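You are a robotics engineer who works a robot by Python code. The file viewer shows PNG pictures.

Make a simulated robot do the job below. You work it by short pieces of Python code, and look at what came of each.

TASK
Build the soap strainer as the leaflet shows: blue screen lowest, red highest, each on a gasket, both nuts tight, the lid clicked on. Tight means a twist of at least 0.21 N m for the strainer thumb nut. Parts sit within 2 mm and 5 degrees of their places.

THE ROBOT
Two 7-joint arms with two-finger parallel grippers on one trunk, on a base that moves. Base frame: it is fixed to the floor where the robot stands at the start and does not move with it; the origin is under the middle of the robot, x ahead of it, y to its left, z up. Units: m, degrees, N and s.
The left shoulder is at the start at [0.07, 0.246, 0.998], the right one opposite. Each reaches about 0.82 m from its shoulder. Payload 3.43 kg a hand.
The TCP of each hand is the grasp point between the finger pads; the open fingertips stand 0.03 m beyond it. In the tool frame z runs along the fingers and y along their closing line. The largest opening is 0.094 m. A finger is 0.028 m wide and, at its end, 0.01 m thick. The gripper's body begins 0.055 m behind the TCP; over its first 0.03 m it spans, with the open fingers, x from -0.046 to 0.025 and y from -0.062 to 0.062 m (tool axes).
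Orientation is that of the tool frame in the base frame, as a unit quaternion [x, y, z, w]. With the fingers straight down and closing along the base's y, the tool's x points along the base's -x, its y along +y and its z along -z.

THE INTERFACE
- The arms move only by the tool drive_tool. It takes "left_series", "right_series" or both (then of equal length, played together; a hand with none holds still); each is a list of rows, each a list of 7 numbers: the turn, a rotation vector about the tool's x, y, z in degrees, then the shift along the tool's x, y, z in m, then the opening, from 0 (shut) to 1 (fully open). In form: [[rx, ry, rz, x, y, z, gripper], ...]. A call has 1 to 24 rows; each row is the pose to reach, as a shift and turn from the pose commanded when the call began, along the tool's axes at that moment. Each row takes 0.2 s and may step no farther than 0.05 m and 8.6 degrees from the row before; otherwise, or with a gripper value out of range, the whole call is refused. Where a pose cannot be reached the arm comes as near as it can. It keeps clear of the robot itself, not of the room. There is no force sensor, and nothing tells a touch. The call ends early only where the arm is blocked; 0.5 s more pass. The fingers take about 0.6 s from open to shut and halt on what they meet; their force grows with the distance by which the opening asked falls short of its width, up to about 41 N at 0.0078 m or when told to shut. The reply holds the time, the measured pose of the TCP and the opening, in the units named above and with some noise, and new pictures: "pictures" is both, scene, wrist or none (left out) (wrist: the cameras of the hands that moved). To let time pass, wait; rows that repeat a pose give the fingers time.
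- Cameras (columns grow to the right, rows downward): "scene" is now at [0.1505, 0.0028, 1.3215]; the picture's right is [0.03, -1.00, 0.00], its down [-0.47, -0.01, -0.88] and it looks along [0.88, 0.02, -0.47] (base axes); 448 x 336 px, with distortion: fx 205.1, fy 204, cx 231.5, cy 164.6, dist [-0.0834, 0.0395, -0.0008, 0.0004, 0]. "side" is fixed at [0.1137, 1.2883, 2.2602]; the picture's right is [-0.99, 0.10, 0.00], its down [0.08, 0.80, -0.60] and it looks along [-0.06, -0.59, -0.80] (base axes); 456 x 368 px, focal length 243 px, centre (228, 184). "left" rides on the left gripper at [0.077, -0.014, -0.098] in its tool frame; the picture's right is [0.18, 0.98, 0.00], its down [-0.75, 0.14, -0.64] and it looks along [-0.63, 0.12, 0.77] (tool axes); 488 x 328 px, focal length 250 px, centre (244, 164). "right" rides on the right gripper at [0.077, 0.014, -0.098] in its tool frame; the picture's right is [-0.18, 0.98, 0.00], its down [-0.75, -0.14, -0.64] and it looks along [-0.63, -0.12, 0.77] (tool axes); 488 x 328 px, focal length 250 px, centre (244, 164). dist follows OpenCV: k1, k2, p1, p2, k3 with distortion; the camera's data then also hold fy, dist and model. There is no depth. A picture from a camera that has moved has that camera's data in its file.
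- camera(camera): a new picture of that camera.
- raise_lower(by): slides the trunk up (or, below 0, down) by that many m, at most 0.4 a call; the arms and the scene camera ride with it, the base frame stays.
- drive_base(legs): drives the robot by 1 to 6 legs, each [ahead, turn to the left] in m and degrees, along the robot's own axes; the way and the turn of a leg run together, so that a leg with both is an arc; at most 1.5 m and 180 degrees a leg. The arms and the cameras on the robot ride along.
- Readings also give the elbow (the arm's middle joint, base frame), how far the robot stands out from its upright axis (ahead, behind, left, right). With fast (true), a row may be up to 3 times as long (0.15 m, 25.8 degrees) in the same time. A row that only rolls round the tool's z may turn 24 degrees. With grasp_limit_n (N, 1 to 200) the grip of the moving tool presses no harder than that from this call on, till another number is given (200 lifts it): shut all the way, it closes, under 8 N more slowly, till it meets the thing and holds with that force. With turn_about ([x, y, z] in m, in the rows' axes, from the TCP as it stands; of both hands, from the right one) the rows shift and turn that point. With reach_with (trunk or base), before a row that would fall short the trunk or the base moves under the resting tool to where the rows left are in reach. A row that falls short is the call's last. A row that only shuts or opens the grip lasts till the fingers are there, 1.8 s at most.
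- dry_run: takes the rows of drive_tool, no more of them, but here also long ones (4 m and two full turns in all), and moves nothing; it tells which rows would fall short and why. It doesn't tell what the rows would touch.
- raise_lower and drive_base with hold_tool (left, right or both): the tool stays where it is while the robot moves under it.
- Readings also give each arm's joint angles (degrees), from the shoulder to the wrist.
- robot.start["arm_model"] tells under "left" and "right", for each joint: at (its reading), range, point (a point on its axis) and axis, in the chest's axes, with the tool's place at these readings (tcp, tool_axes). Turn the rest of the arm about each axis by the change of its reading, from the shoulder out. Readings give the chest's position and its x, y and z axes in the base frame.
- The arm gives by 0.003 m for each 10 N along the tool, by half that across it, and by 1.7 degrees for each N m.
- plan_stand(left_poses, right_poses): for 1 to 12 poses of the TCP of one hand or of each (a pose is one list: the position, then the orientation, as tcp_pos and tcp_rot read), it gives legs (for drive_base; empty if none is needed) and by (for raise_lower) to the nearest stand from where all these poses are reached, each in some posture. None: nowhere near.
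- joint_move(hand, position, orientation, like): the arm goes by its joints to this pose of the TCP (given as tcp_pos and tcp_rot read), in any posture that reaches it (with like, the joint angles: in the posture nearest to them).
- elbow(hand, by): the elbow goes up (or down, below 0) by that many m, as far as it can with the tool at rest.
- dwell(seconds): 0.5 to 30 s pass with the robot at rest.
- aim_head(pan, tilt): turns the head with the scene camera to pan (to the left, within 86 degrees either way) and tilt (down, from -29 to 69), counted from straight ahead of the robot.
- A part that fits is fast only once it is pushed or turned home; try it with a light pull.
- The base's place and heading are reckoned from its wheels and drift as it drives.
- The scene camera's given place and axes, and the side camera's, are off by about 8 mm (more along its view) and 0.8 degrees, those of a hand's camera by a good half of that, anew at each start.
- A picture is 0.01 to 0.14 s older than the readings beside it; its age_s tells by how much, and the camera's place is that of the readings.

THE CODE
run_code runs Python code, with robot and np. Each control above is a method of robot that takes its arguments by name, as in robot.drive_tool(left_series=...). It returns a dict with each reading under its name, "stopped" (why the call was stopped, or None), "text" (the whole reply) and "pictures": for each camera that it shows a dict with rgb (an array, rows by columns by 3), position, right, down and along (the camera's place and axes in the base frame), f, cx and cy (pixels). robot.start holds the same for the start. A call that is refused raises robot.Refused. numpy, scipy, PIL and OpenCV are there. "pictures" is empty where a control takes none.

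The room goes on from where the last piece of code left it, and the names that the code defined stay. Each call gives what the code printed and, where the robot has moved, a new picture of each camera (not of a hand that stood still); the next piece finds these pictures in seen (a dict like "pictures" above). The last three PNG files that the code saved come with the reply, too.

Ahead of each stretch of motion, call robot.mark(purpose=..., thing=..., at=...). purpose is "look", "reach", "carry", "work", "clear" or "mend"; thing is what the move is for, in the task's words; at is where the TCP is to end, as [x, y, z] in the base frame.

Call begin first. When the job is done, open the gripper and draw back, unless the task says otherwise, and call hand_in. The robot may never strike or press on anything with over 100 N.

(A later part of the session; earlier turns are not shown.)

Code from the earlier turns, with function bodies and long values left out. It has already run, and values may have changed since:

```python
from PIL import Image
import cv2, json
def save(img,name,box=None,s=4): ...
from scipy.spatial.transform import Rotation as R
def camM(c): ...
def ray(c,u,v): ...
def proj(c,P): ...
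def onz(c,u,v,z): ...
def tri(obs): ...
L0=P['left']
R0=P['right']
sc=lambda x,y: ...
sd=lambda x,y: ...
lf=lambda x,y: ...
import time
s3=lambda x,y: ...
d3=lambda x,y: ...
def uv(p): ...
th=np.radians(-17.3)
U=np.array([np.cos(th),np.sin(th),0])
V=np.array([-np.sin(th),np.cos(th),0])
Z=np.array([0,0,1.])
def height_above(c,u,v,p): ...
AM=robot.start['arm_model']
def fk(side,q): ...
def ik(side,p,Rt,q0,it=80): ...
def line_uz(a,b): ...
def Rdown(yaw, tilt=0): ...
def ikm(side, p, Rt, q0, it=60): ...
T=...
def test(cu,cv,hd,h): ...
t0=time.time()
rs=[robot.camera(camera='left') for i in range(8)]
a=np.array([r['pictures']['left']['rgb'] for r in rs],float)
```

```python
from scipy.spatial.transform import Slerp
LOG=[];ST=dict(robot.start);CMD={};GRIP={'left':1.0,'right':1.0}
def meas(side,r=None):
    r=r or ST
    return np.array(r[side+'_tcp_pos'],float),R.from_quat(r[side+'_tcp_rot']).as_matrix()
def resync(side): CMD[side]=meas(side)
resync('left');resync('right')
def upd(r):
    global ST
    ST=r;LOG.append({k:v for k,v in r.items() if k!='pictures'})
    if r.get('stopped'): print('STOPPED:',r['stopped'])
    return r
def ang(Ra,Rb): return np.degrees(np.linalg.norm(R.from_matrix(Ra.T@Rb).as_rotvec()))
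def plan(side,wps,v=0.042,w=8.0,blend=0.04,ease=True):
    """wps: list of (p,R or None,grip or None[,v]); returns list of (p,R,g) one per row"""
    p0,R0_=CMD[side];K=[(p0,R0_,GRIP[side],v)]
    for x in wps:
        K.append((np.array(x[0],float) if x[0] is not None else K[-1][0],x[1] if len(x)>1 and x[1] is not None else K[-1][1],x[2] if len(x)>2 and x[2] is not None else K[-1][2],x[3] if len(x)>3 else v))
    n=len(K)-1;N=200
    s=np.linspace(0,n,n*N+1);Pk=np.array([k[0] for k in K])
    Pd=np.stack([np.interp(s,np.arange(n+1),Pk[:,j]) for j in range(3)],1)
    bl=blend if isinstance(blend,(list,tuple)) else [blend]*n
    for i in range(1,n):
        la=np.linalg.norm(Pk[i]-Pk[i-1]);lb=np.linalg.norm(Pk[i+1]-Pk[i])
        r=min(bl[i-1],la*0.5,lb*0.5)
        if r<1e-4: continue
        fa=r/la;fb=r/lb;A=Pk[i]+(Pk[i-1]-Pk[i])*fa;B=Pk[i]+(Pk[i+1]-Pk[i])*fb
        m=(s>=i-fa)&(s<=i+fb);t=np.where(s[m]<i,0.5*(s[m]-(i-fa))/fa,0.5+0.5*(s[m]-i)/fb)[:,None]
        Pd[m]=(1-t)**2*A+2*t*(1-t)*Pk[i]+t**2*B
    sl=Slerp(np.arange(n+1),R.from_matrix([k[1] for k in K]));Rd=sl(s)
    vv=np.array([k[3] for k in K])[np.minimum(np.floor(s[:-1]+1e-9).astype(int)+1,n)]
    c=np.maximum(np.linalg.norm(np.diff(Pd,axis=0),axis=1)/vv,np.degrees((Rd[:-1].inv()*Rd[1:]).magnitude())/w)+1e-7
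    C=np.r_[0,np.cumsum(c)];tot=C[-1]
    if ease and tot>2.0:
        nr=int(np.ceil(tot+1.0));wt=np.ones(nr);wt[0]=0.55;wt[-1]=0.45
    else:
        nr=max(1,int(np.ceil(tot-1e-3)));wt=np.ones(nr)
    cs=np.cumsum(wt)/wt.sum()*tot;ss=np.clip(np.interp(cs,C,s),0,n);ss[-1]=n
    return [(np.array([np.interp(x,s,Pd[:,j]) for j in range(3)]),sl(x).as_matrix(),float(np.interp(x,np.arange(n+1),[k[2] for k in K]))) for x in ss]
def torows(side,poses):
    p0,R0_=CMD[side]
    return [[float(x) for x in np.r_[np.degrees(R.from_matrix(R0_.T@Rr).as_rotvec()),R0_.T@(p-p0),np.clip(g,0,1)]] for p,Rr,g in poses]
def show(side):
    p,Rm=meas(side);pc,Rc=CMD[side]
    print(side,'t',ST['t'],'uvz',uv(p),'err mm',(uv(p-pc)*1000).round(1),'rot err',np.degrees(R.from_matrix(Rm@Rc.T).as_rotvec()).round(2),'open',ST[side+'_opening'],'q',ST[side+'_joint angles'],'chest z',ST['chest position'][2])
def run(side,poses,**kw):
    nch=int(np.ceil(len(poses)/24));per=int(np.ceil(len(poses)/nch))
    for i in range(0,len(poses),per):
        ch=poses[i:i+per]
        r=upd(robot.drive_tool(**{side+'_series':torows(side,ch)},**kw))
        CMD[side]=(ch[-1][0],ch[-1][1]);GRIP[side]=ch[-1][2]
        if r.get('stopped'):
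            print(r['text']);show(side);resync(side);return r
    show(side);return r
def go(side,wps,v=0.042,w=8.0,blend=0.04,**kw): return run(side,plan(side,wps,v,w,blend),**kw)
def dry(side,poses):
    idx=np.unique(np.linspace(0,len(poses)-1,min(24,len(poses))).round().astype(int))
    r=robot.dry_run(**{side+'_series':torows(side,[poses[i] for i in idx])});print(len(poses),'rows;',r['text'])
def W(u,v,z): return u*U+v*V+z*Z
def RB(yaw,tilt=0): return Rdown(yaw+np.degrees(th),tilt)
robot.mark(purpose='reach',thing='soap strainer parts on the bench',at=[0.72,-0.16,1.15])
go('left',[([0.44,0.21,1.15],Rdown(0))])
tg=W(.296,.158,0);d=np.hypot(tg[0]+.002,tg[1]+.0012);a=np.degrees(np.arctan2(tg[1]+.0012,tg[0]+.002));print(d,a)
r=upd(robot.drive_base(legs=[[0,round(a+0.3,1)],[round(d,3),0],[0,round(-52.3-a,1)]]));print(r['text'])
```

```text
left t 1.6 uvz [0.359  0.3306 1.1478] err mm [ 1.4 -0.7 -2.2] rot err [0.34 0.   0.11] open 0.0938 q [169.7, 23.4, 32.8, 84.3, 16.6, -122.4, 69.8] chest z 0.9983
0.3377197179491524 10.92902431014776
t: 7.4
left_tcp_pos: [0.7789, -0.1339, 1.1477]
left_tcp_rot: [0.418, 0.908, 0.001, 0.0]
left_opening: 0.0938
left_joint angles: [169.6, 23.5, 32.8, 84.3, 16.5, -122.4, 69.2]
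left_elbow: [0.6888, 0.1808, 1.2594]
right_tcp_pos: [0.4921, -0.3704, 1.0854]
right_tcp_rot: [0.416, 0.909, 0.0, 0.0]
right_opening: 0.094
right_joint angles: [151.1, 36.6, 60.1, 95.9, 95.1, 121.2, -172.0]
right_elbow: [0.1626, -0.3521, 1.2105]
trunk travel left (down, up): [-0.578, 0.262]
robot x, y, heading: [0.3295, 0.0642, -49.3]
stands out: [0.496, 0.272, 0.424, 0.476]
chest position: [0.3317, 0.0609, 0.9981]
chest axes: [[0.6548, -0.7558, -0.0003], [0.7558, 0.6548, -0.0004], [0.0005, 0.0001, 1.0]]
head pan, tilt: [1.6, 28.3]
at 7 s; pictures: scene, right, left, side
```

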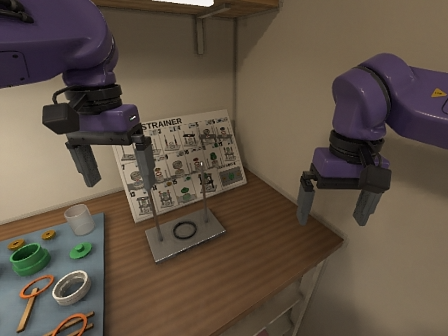

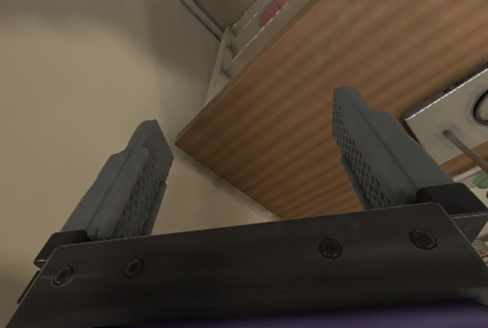

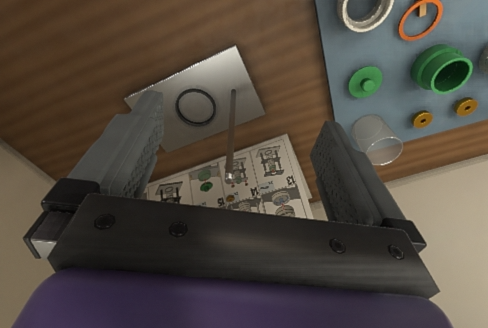

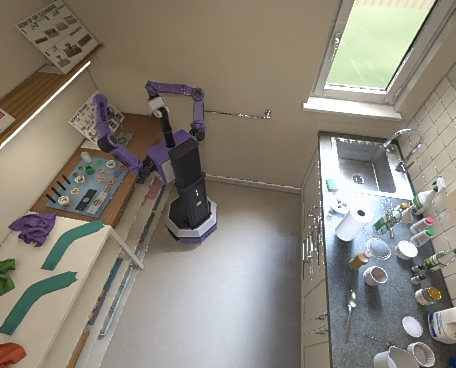

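```python
resync('left');resync('right')
VIEWS={}
def snap(cam,n=6,name=None):
    ps=[robot.camera(camera=cam)['pictures'][cam] for i in range(n)]
    c=dict(ps[-1]);c['rgb']=np.mean([p['rgb'] for p in ps],0)
    c['cam']=cam;c['st']={k:v for k,v in ST.items() if k not in('pictures','text')}
    if cam in CMD: c['cmd']=(CMD[cam][0].copy(),CMD[cam][1].copy())
    if name: VIEWS[name]=c
    return c
def view(c,name,box=None,s=3,flip=False,grid=True,gain=1.0,marks=None,step=None):
    img=np.clip(np.asarray(c['rgb'] if isinstance(c,dict) else c,float)*gain,0,255).astype(np.float32)
    H,Wd=img.shape[:2]
    x0,y0,x1,y1=box or (0,0,Wd,H)
    im=cv2.resize(img[y0:y1,x0:x1],None,fx=s,fy=s,interpolation=cv2.INTER_CUBIC);im=np.ascontiguousarray(np.clip(im,0,255).astype(np.uint8))
    # pixel coordinate convention: pixel i spans [i,i+1)
    if marks is not None:
        for mk in marks:
            pts_=np.atleast_2d(mk[0]);col=mk[1]
            q=((pts_-[x0,y0])*s-0.5)
            if len(q)==1 or (len(mk)>2 and mk[2]=='pt'):
                for qq in q: cv2.drawMarker(im,(int(round(qq[0])),int(round(qq[1]))),col,cv2.MARKER_CROSS,9,1)
            else: cv2.polylines(im,[np.round(q*16).astype(np.int32)],False,col,1,cv2.LINE_AA,4)
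    if flip: im=np.ascontiguousarray(im[::-1,::-1])
    elif grid:
        st=step or (10 if s>=6 else 20 if s>=3 else 50)
        for x in range(-(-x0//st)*st,x1,st):
            X=int((x-x0)*s);cv2.line(im,(X,0),(X,6),(255,255,0),1);cv2.putText(im,str(x),(X+2,16),0,0.38,(255,255,0),1)
        for y in range(-(-y0//st)*st,y1,st):
            Y=int((y-y0)*s);cv2.line(im,(0,Y),(6,Y),(255,255,0),1);cv2.putText(im,str(y),(8,Y+4),0,0.38,(255,255,0),1)
    Image.fromarray(im).save(name)
S1=snap('scene',8,'S1');L1=snap('left',8,'L1');R1=snap('right',6,'R1')
view(S1,'a.png',(100,100,260,270),7,gain=1.2)
view(L1,'b.png',None,3,flip=True,gain=1.2)
print({k:v for k,v in L1.items() if k not in('rgb','st')})
```

```text
{'position': array([ 0.7179, -0.0863,  1.2454]), 'right': array([0.628 , 0.7782, 0.0028]), 'down': array([ 0.5942, -0.4819,  0.6439]), 'along': array([ 0.5025, -0.4027, -0.7651]), 'f': 250.4, 'cx': 244.0, 'cy': 164.0, 'age_s': 0.017, 'cam': 'left', 'cmd': (array([ 0.7789, -0.1339,  1.1477]), array([[-0.6503,  0.7597,  0.0008],
       [ 0.7597,  0.6503,  0.0018],
       [ 0.0008,  0.0018, -1.    ]]))}
at 7 s; pictures: a.png, b.png
```

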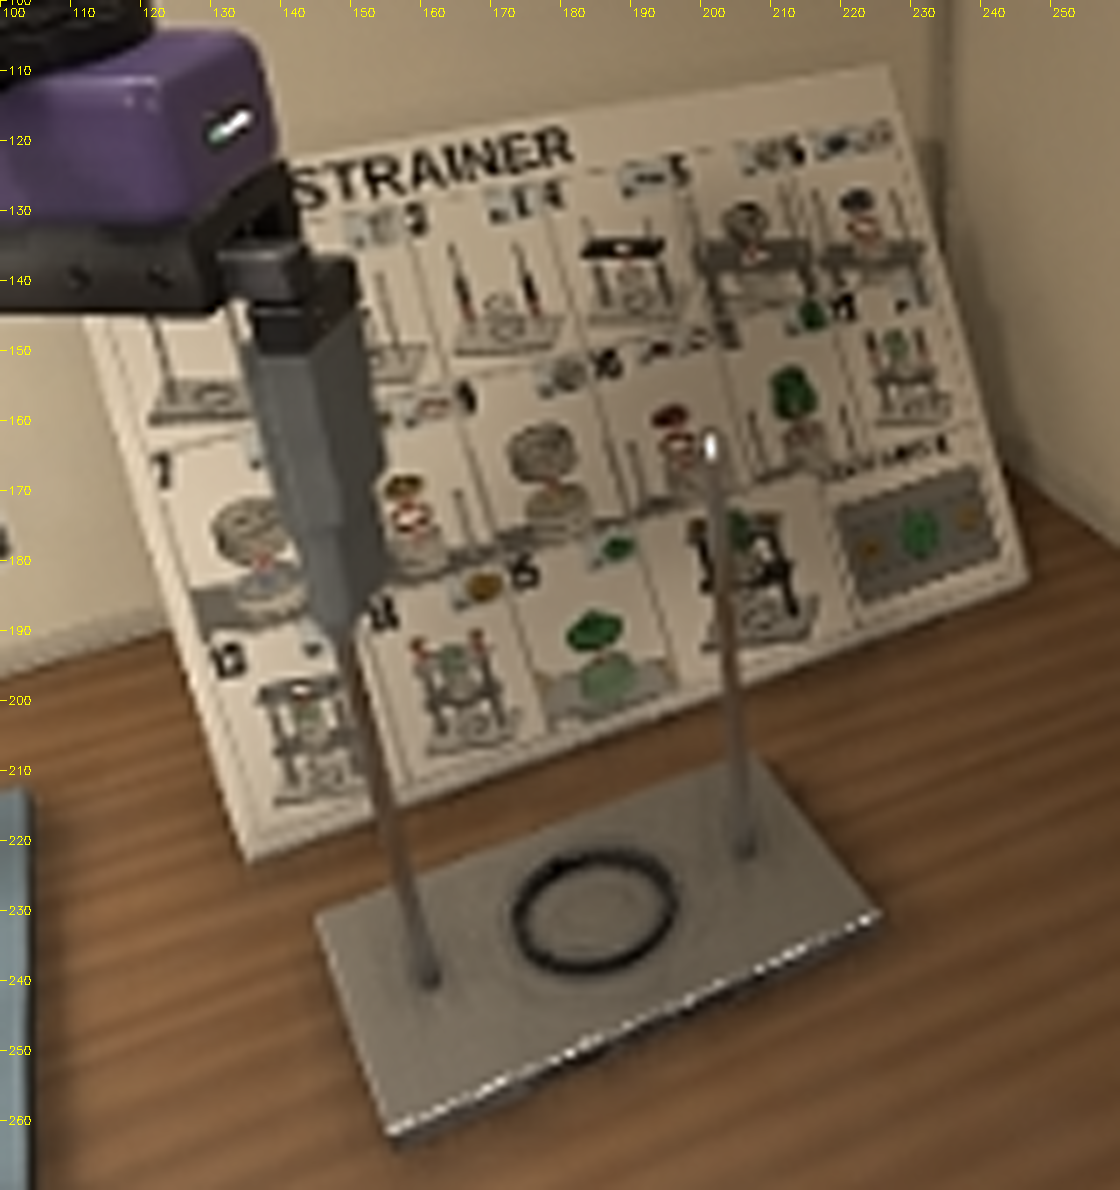

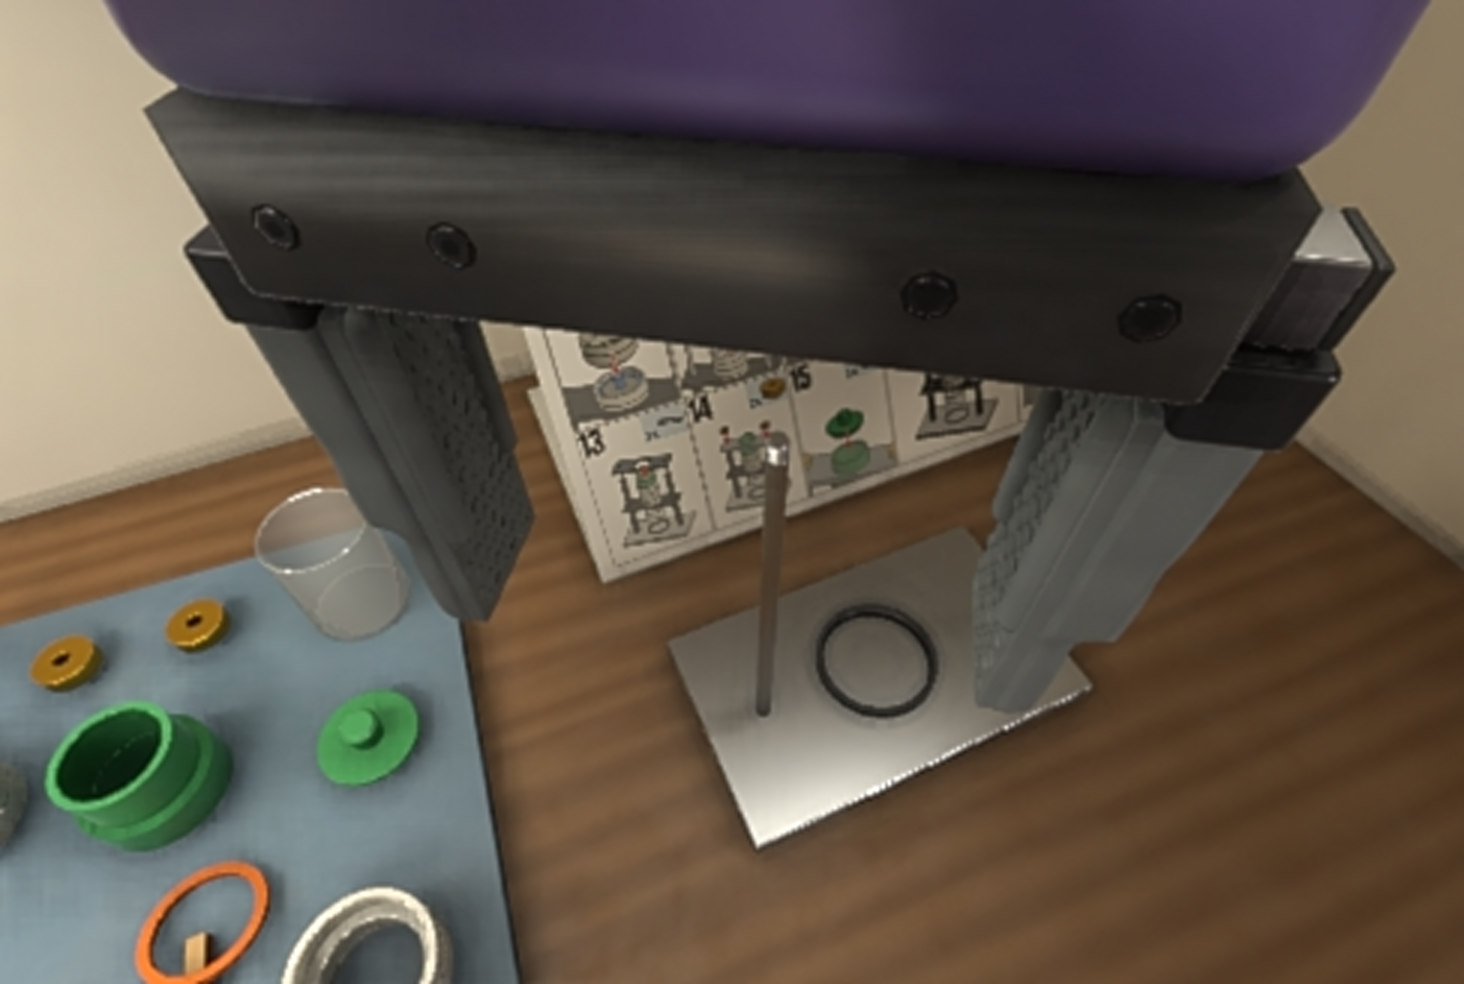

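```python
fl=lambda c,X,Y:(c,(1464-X)/3,(984-Y)/3)
s7=lambda X,Y:(S1,100+X/7,100+Y/7)
for n,o in dict(rodLbase=[fl(L1,763,712),s7(430,985)],bFL=[fl(L1,757,845),s7(390,1132)],bBL=[fl(L1,668,645),s7(315,917)],bBR=[fl(L1,963,527),s7(757,757)],bFR=[fl(L1,1091,684),s7(880,913)],ring=[fl(L1,876,660),s7(596,912)],leafBL=[fl(L1,605,581),s7(248,860)]).items():
    p,e=tri(o);print(n,uv(p),e, 'L only',uv(onz(*o[0],0.865)),'S only',uv(onz(*o[1],0.865)))
pb=onz(*fl(L1,763,712),.865);print('top',uv(height_above(*fl(L1,777,453),pb)))
pb=onz(*s7(745,853),.865);print('rodR',uv(pb),uv(height_above(*s7(710,440),pb)))
print('leaf BR',uv(onz(*s7(1030,580),.857)),'BL',uv(onz(*s7(248,860),.857)))
o,d=ray(*s7(885,65));print([uv(o+d*t) for t in (.75,.8,.85)])
view(R1,'a.png',(380,40,488,220),6,gain=1.3)
view(S1,'b.png',None,3,gain=1.2)
```

```text
rodLbase [0.8581 0.0548 0.8747] [0.0023, 0.0023] L only [0.8611 0.0551 0.865 ] S only [0.8685 0.052  0.865 ]
bFL [0.7997 0.0833 0.8736] [0.0016, 0.0016] L only [0.8013 0.0838 0.865 ] S only [0.8074 0.0817 0.865 ]
bBL [0.9091 0.0886 0.8822] [0.0028, 0.0028] L only [0.9175 0.0894 0.865 ] S only [0.9292 0.0861 0.865 ]
bBR [ 0.9329 -0.1192  0.8603] [0.0041, 0.0041] L only [ 0.9277 -0.1116  0.865 ] S only [ 0.9317 -0.1213  0.865 ]
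bFR [ 0.8114 -0.1208  0.8647] [0.0033, 0.0033] L only [ 0.8099 -0.1169  0.865 ] S only [ 0.8136 -0.124   0.865 ]
ring [ 0.8638 -0.0152  0.8731] [0.0029, 0.0029] L only [ 0.8658 -0.0152  0.865 ] S only [ 0.8737 -0.0198  0.865 ]
leafBL [0.9674 0.1087 0.8737] [0.0029, 0.0029] L only [0.9724 0.1111 0.865 ] S only [0.9791 0.1064 0.865 ]
top [0.8617 0.0562 1.066 ]
rodR [ 0.8748 -0.0893  0.865 ] [ 0.875  -0.0889  1.0733]
leaf BR [ 1.0048 -0.3295  0.857 ] BL [0.9887 0.1068 0.857 ]
[array([ 1.0684, -0.2713,  1.1527]), array([ 1.1111, -0.2947,  1.1415]), array([ 1.1538, -0.3182,  1.1302])]
at 7 s; pictures: a.png, b.png
```

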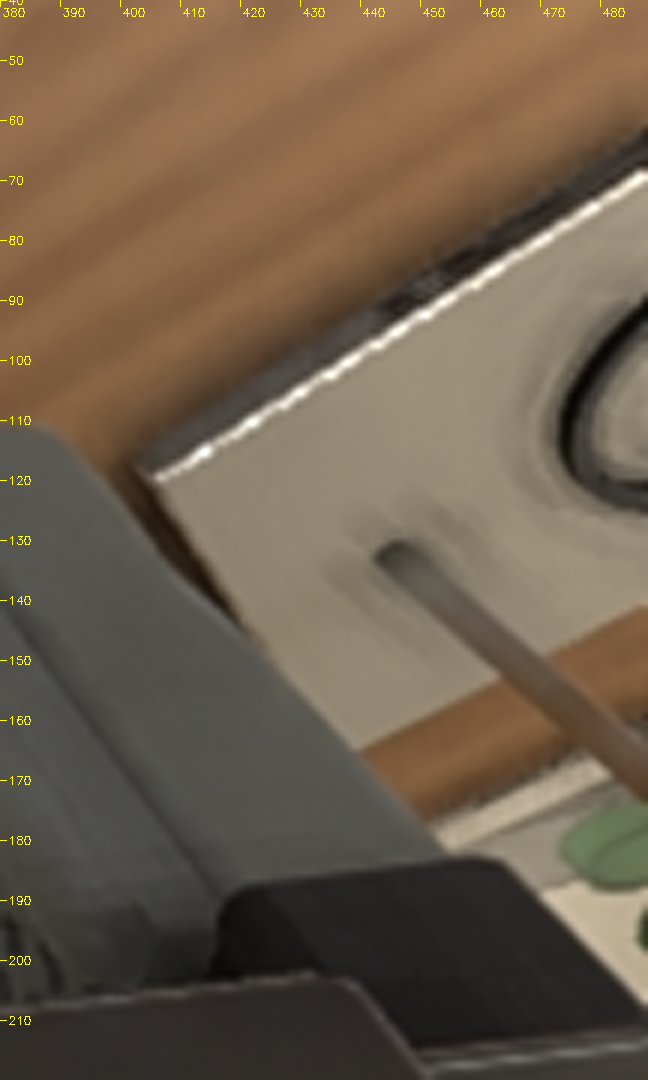

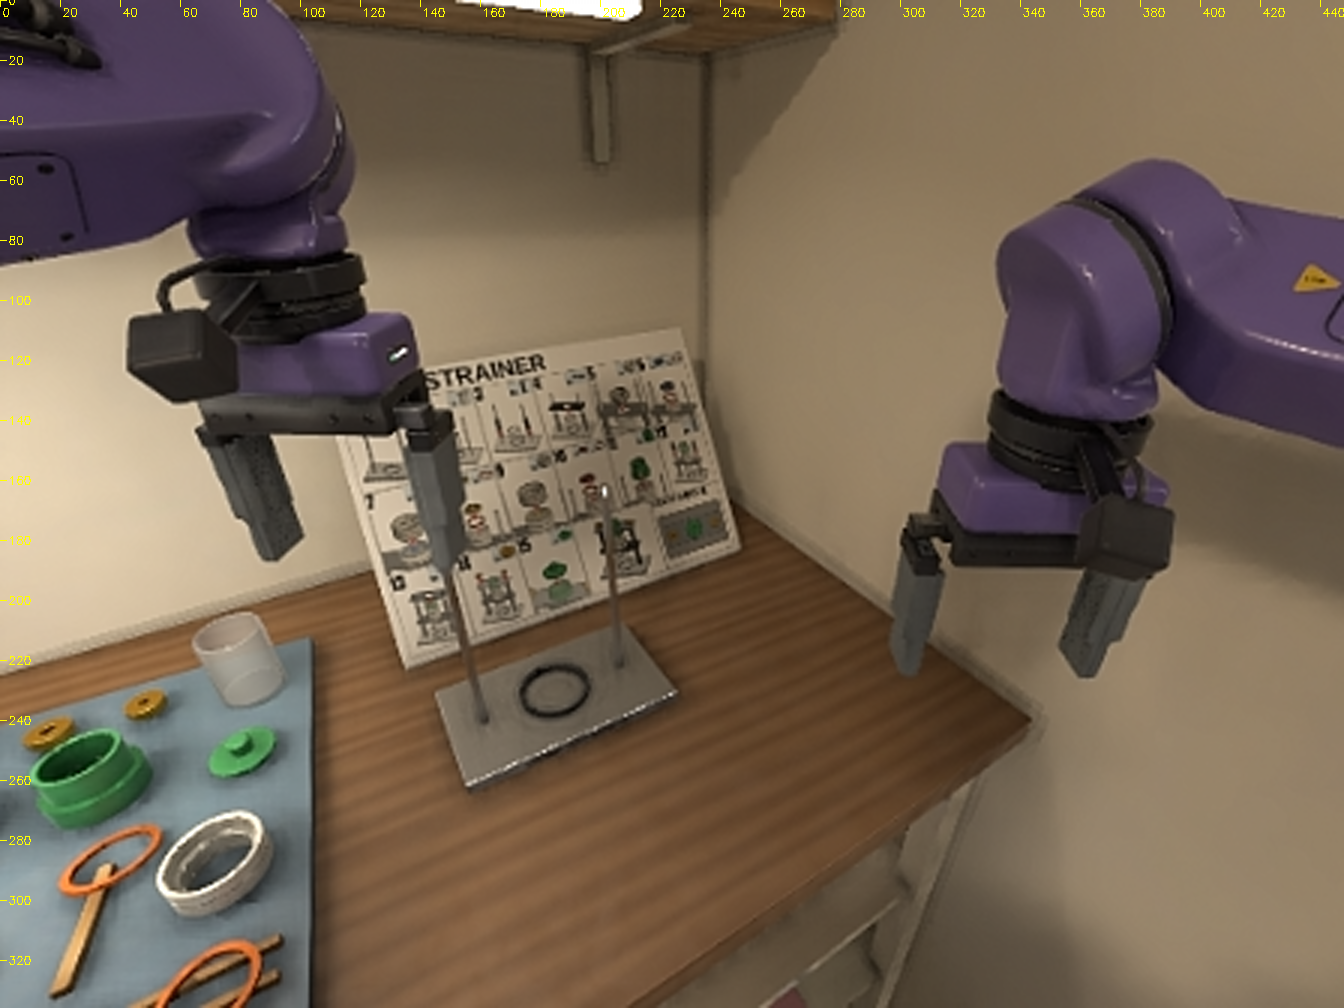

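```python
pL=W(0.965,-0.075,1.125)
robot.mark(purpose='look',thing='leaflet',at=pL.tolist())
r=upd(robot.raise_lower(by=0.17,hold_tool='left'));print(r['text'])
resync('left');resync('right')
ps=plan('left',[(pL,RB(0,27))])
dry('left',ps)
```

```text
t: 10.5
left_tcp_pos: [0.7768, -0.134, 1.1462]
left_tcp_rot: [0.418, 0.908, 0.002, 0.001]
left_opening: 0.0938
left_joint angles: [163.4, 33.2, 30.5, 109.7, -11.6, -90.1, 63.4]
left_elbow: [0.7371, 0.194, 1.3982]
right_tcp_pos: [0.4912, -0.3695, 1.255]
right_tcp_rot: [0.416, 0.909, 0.0, 0.0]
right_opening: 0.094
right_joint angles: [151.2, 36.5, 60.3, 95.6, 95.0, 121.7, -172.4]
right_elbow: [0.1661, -0.3513, 1.3762]
trunk travel left (down, up): [-0.748, 0.092]
robot x, y, heading: [0.3295, 0.0642, -49.3]
stands out: [0.498, 0.272, 0.47, 0.476]
chest position: [0.3315, 0.062, 1.1652]
chest axes: [[0.6553, -0.7553, -0.0001], [0.7553, 0.6553, 0.0], [0.0001, 0.0, 1.0]]
head pan, tilt: [1.6, 28.3]
8 rows; every row is in reach
at 10 s; pictures: scene, right, side
```

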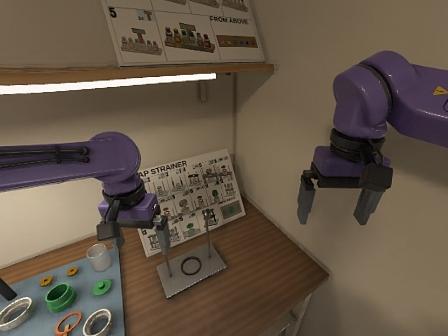

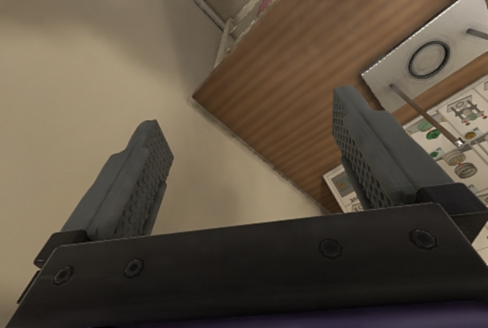

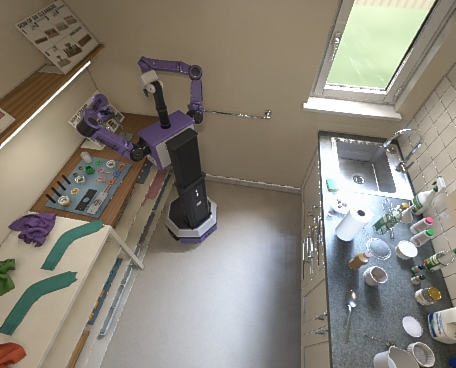

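```python
S2=snap('scene',6,'S2');R2=snap('right',6,'R2');L2=snap('left',6,'L2')
r=run('left',ps)
L3=snap('left',12,'L3')
view(L3,'a.png',(0,0,488,230),4,flip=True,gain=1.2)
```

```text
left t 12.6 uvz [ 0.9644 -0.0755  1.1272] err mm [-0.6 -0.5  2.2] rot err [-0.05  0.23 -0.1 ] open 0.0938 q [131.3, -1.6, 25.2, 56.5, -21.1, -74.8, 83.0] chest z 1.1675
at 13 s; pictures: scene, left, side, a.png
```

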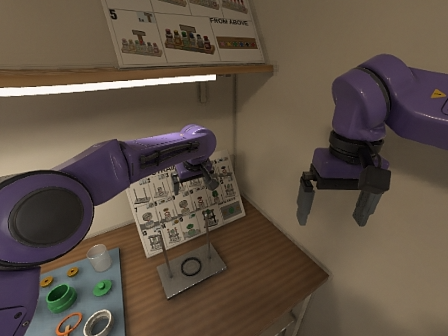

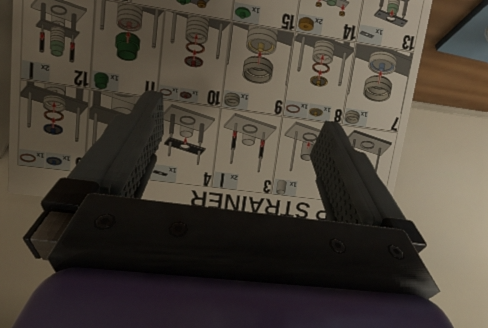

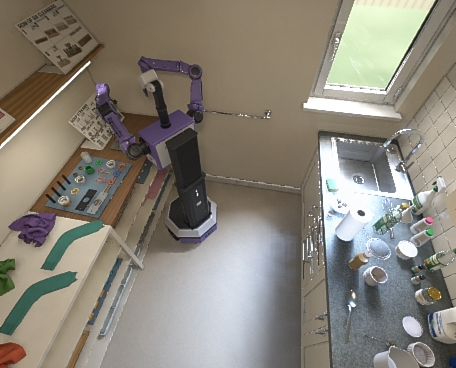

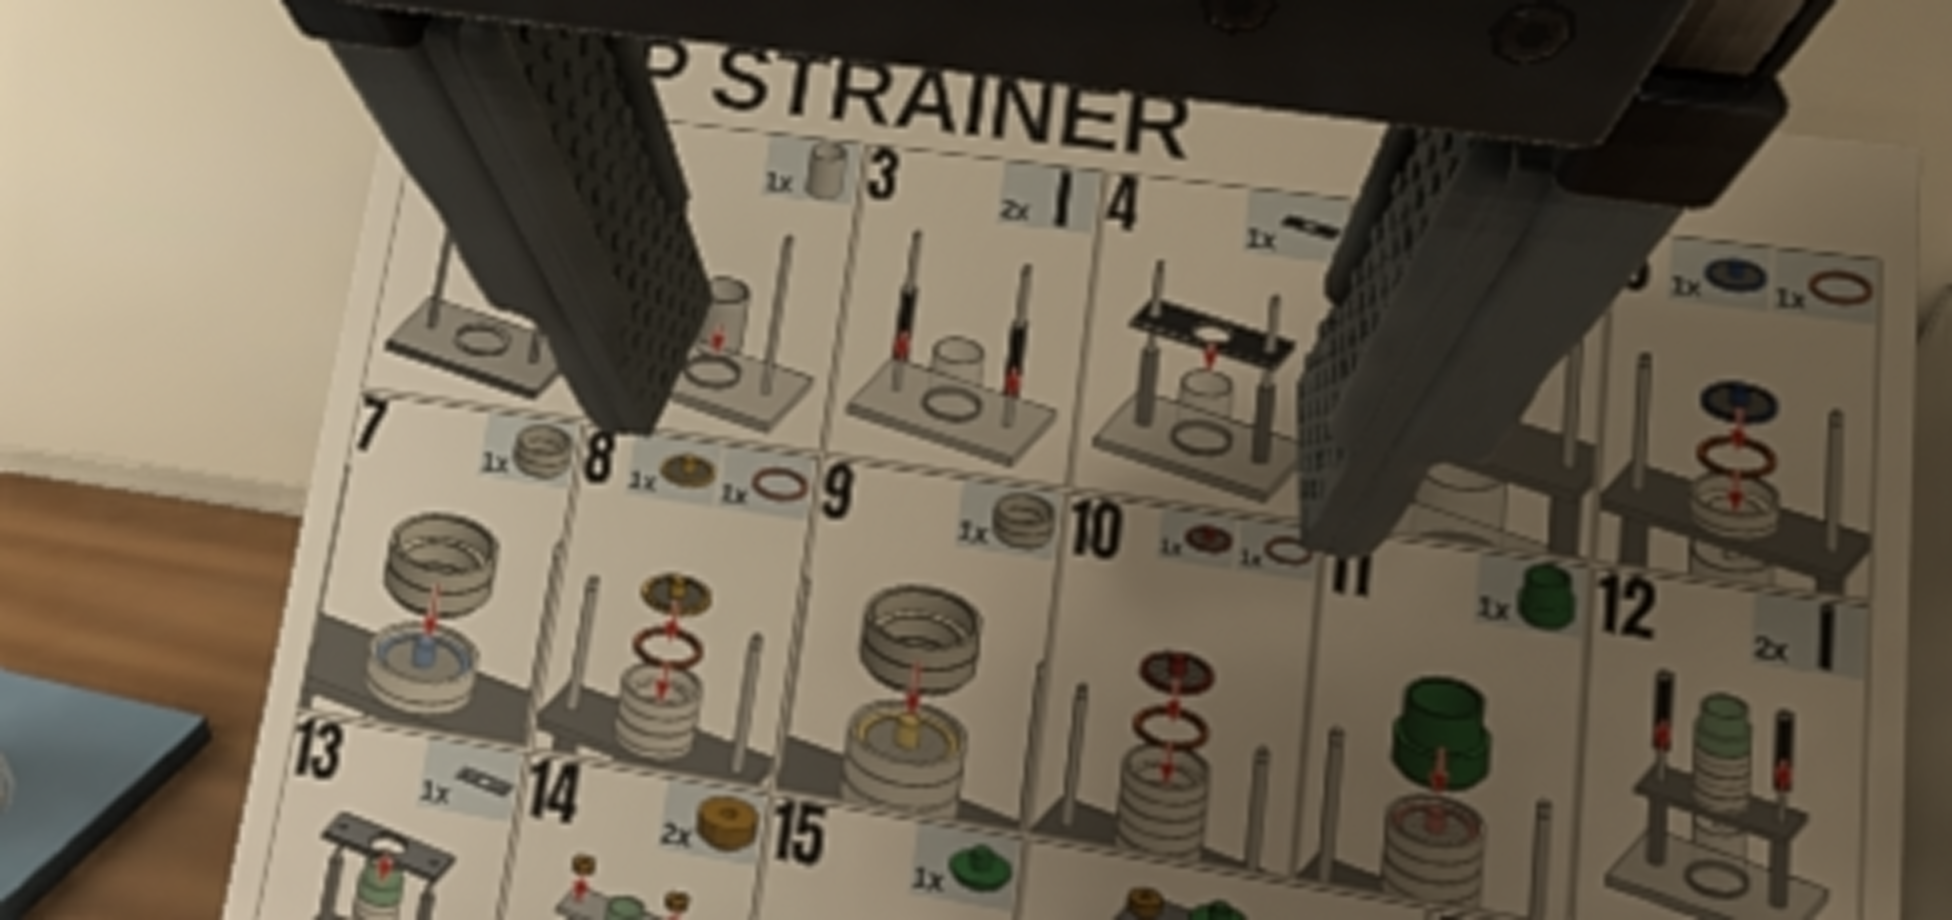

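```python
L3=snap('left',24,'L3')
view(L3,'a.png',(200,0,420,130),8,flip=True,gain=1.5)
view(L3,'b.png',(10,0,230,180),7,flip=True,gain=2.0)
view(L1,'c.png',(130,125,320,225),8,flip=True,gain=1.5)
```

```text
at 13 s; pictures: a.png, b.png, c.png
```

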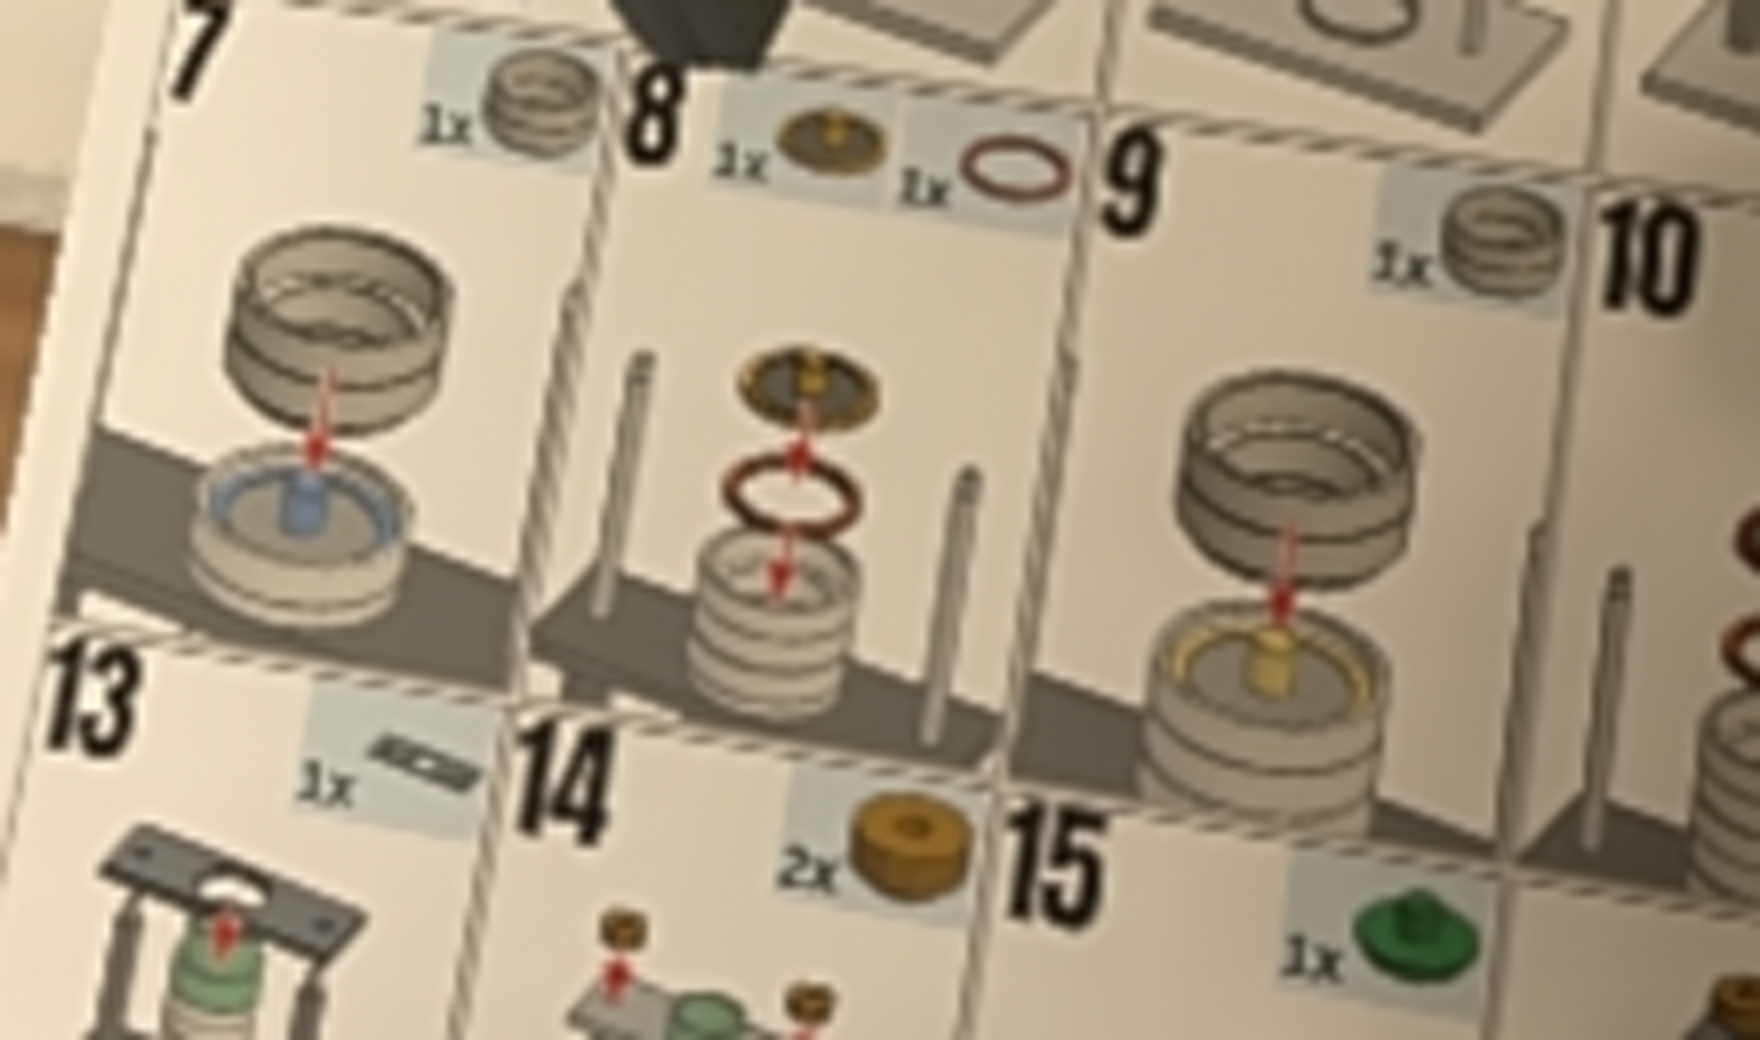

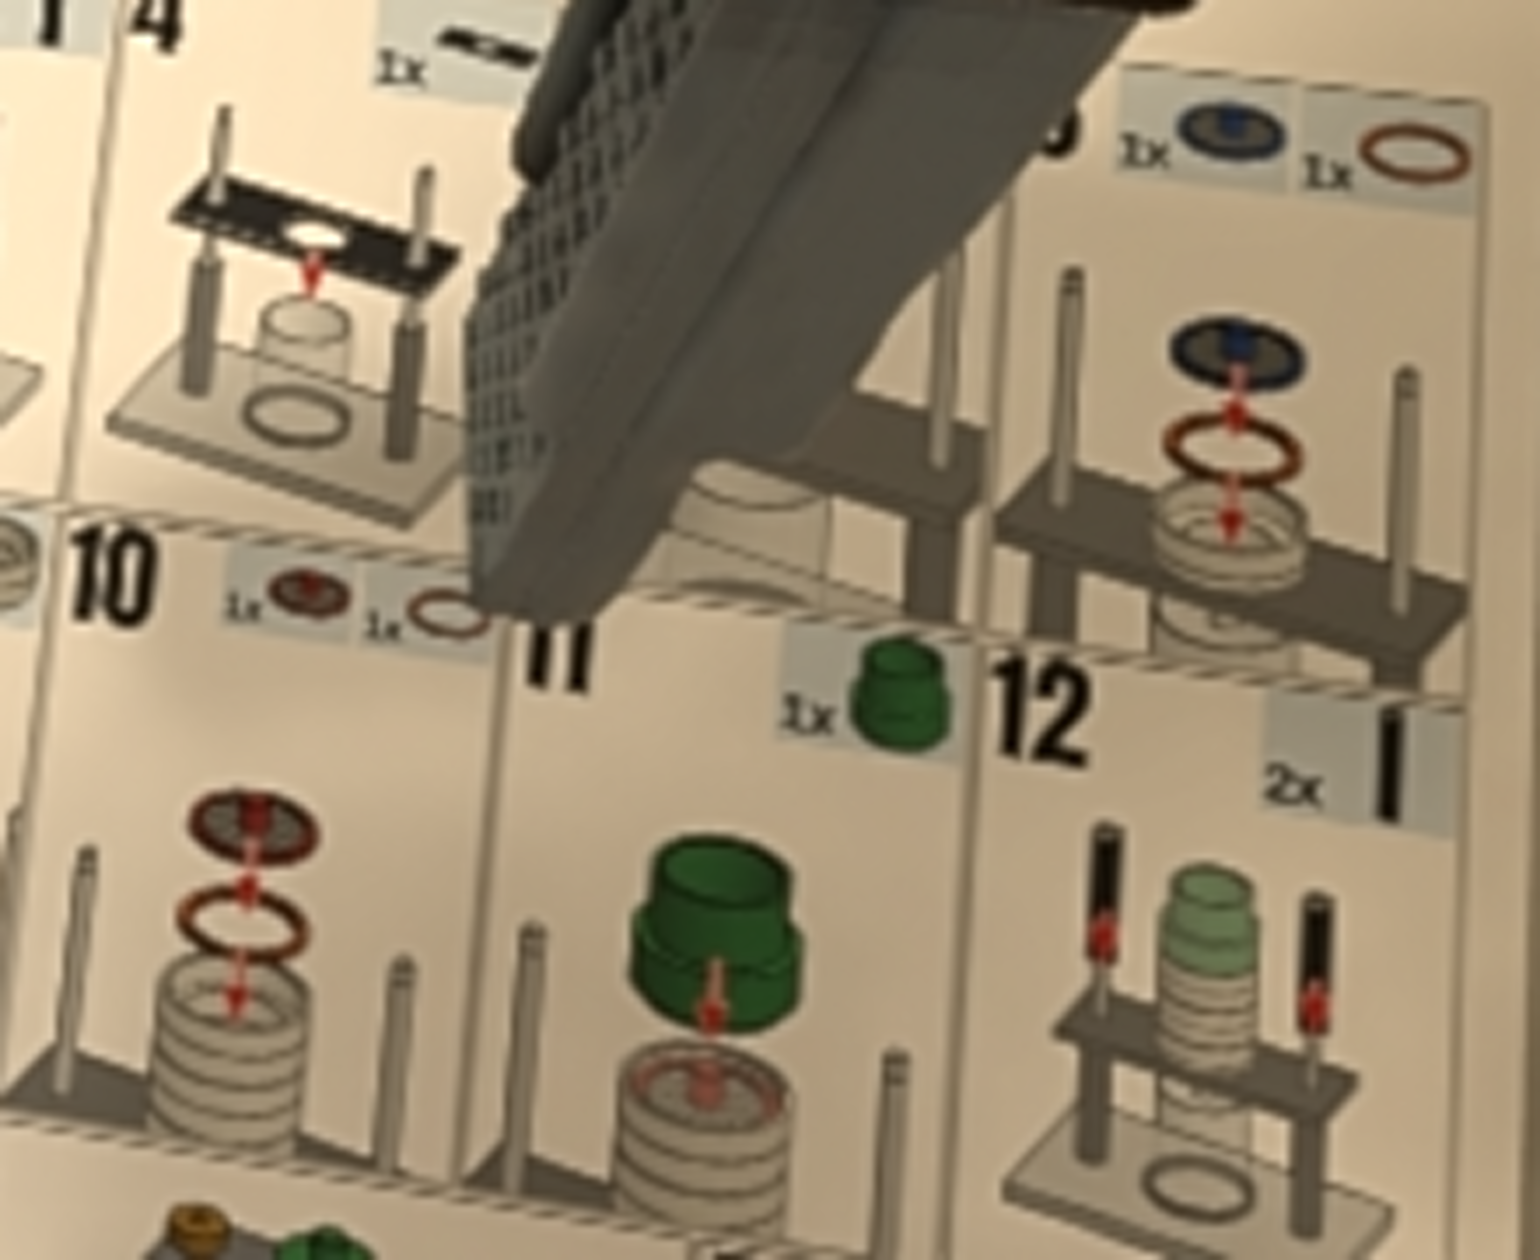

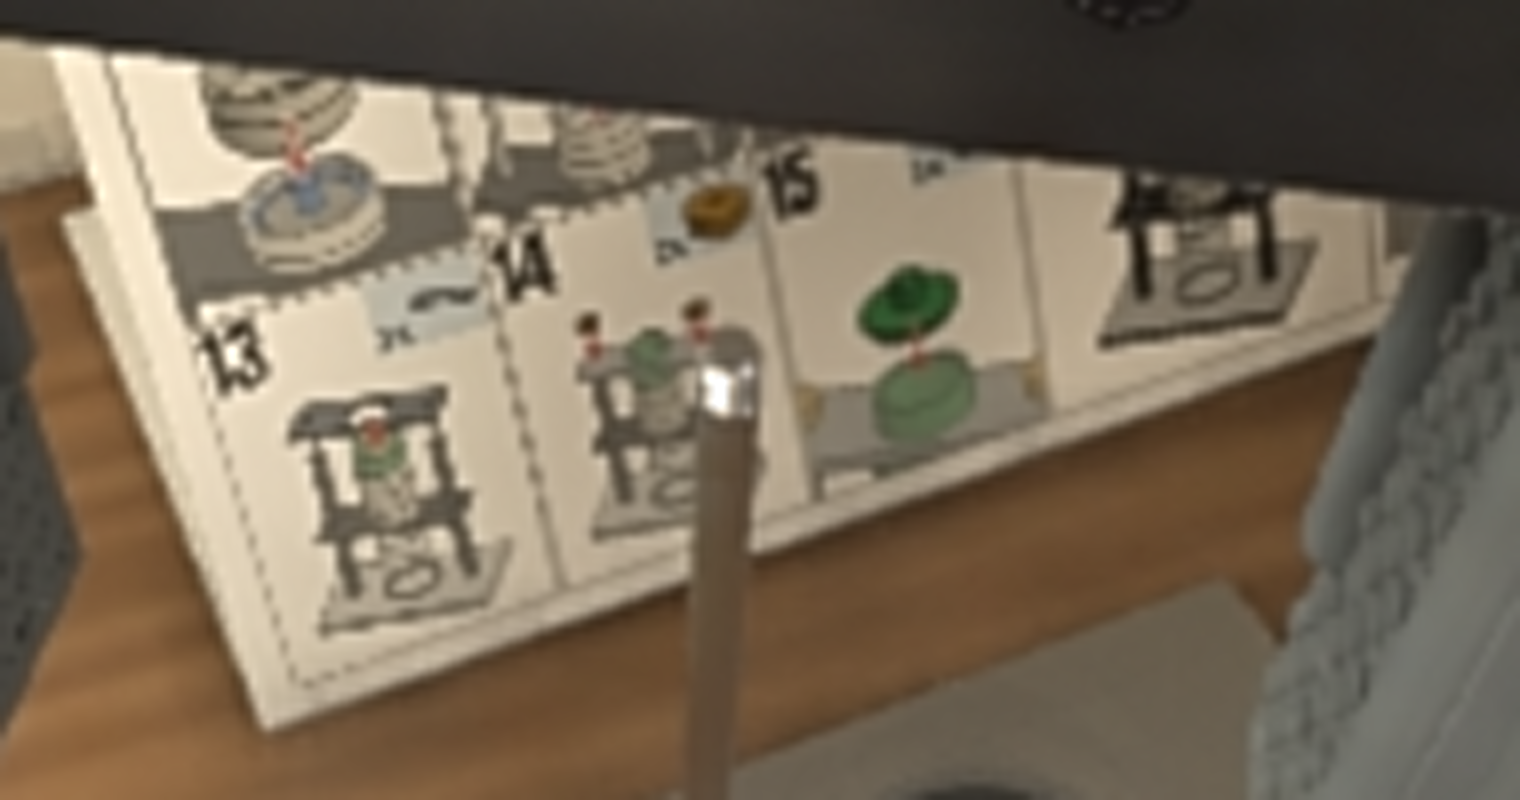

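```python
# nominal mount
def mount(side):
    sg=-1 if side=='left' else 1
    ya=np.radians(10.65)*sg; pt=np.radians(40)
    al=np.array([-np.sin(pt)*np.cos(ya),-np.sin(pt)*np.sin(ya),np.cos(pt)]);ri=np.array([-np.sin(ya),np.cos(ya),0]);dn=np.cross(al,ri)
    return np.array([0.077,0.014*sg,-0.098]),np.array([ri,dn,al])
print(mount('left'))
for nm,c,st in [('L0',L0,robot.start),('L1',L1,L1['st']),('L2',L2,L2['st']),('L3',L3,L3['st']),('R0',R0,robot.start),('R1',R1,R1['st']),('R2',R2,R2['st'])]:
    side='left' if nm[0]=='L' else 'right'
    p,Rm=meas(side,st);mp,mR=mount(side)
    Rt=camM(c).T@mR; pt=np.array(c['position'])-Rt@mp
    pf,Rf,_,_=fk(side,st[side+'_joint angles']);Rc=np.array(st['chest axes']).T;pf=Rc@pf+st['chest position'];Rf=Rc@Rf
    print(nm,'cam-read (tool) mm',(Rm.T@(pt-p)*1000).round(1),np.degrees(R.from_matrix(Rm.T@Rt).as_rotvec()).round(2),'fk-read',(Rm.T@(pf-p)*1000).round(1),np.degrees(R.from_matrix(Rm.T@Rf).as_rotvec()).round(2), 'cam-cmd',(uv(pt-c['cmd'][0])*1000).round(1) if 'cmd' in c else '')
s3b=lambda X,Y:(S1,X/3,Y/3)
for n,o in dict(bk_top=[fl(L1,311,530),s3b(229,634)],bk_bot=[fl(L1,358,600),s3b(250,684)],nut1=[fl(L1,194,621),s3b(144,702)],nut2=[fl(L1,62,659),s3b(47,731)],lid=[fl(L1,360,722),s3b(237,738)],green=[fl(L1,110,755),s3b(78,758)],g3=[fl(L1,203,925),s3b(111,859)]).items():
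    p,e=tri(o);print(n,uv(p),e)
view(L1,'a.png',(310,0,488,180),7,gain=1.2)
view(S1,'b.png',(0,0,180,200),7,gain=1.6)
```

```text
(array([ 0.077, -0.014, -0.098]), array([[ 0.1848,  0.9828,  0.    ],
       [-0.7528,  0.1416, -0.6428],
       [-0.6317,  0.1188,  0.766 ]]))
L0 cam-read (tool) mm [-0.9 -1.5  0. ] [-0.16  0.01  0.2 ] fk-read [ 1.  -0.2  0.3] [-0.19  0.    0.12] cam-cmd 
L1 cam-read (tool) mm [-1.3 -1.2  0.2] [-0.07 -0.1   0.12] fk-read [ 0.6 -1.6  0.1] [-0.07 -0.04  0.11] cam-cmd [ 0.4 -1.7 -0.2]
L2 cam-read (tool) mm [-1.2 -0.3 -0.4] [0.09 0.05 0.06] fk-read [ 0.4  0.4 -0.4] [0.08 0.05 0.  ] cam-cmd [ 0.8 -0.9  0.4]
L3 cam-read (tool) mm [-1.2 -0.7 -0.3] [-0.2   0.04  0.04] fk-read [-0.1  1.1  1.1] [-0.04  0.03 -0.04] cam-cmd [ 0.4 -1.2  3. ]
R0 cam-read (tool) mm [-0.4  0.7  2. ] [-0.03  0.05 -0.08] fk-read [0.7 0.2 0.9] [-0.03  0.02  0.01] cam-cmd 
R1 cam-read (tool) mm [-1.3  1.5  1. ] [-0.01  0.06 -0.04] fk-read [-0.1 -0.5 -0.1] [ 0.03  0.   -0.03] cam-cmd [ 1.8  0.6 -1. ]
R2 cam-read (tool) mm [-1.7  1.4  1.1] [ 0.02  0.04 -0.29] fk-read [ 0.3  0.8 -0.3] [-0.04  0.   -0.19] cam-cmd [ 2.2  0.3 -1.1]
bk_top [0.9842 0.2365 0.9628] [0.0011, 0.0011]
bk_bot [0.9829 0.2378 0.9034] [0.0005, 0.0005]
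nut1 [0.9973 0.3169 0.9084] [0.0008, 0.0008]
nut2 [1.0006 0.3799 0.9059] [0.002, 0.002]
lid [0.9081 0.2405 0.91  ] [0.0005, 0.0005]
green [0.9188 0.3332 0.933 ] [0.0014, 0.0014]
g3 [0.8528 0.3167 0.8881] [0.0017, 0.0017]
at 13 s; pictures: a.png, b.png
```

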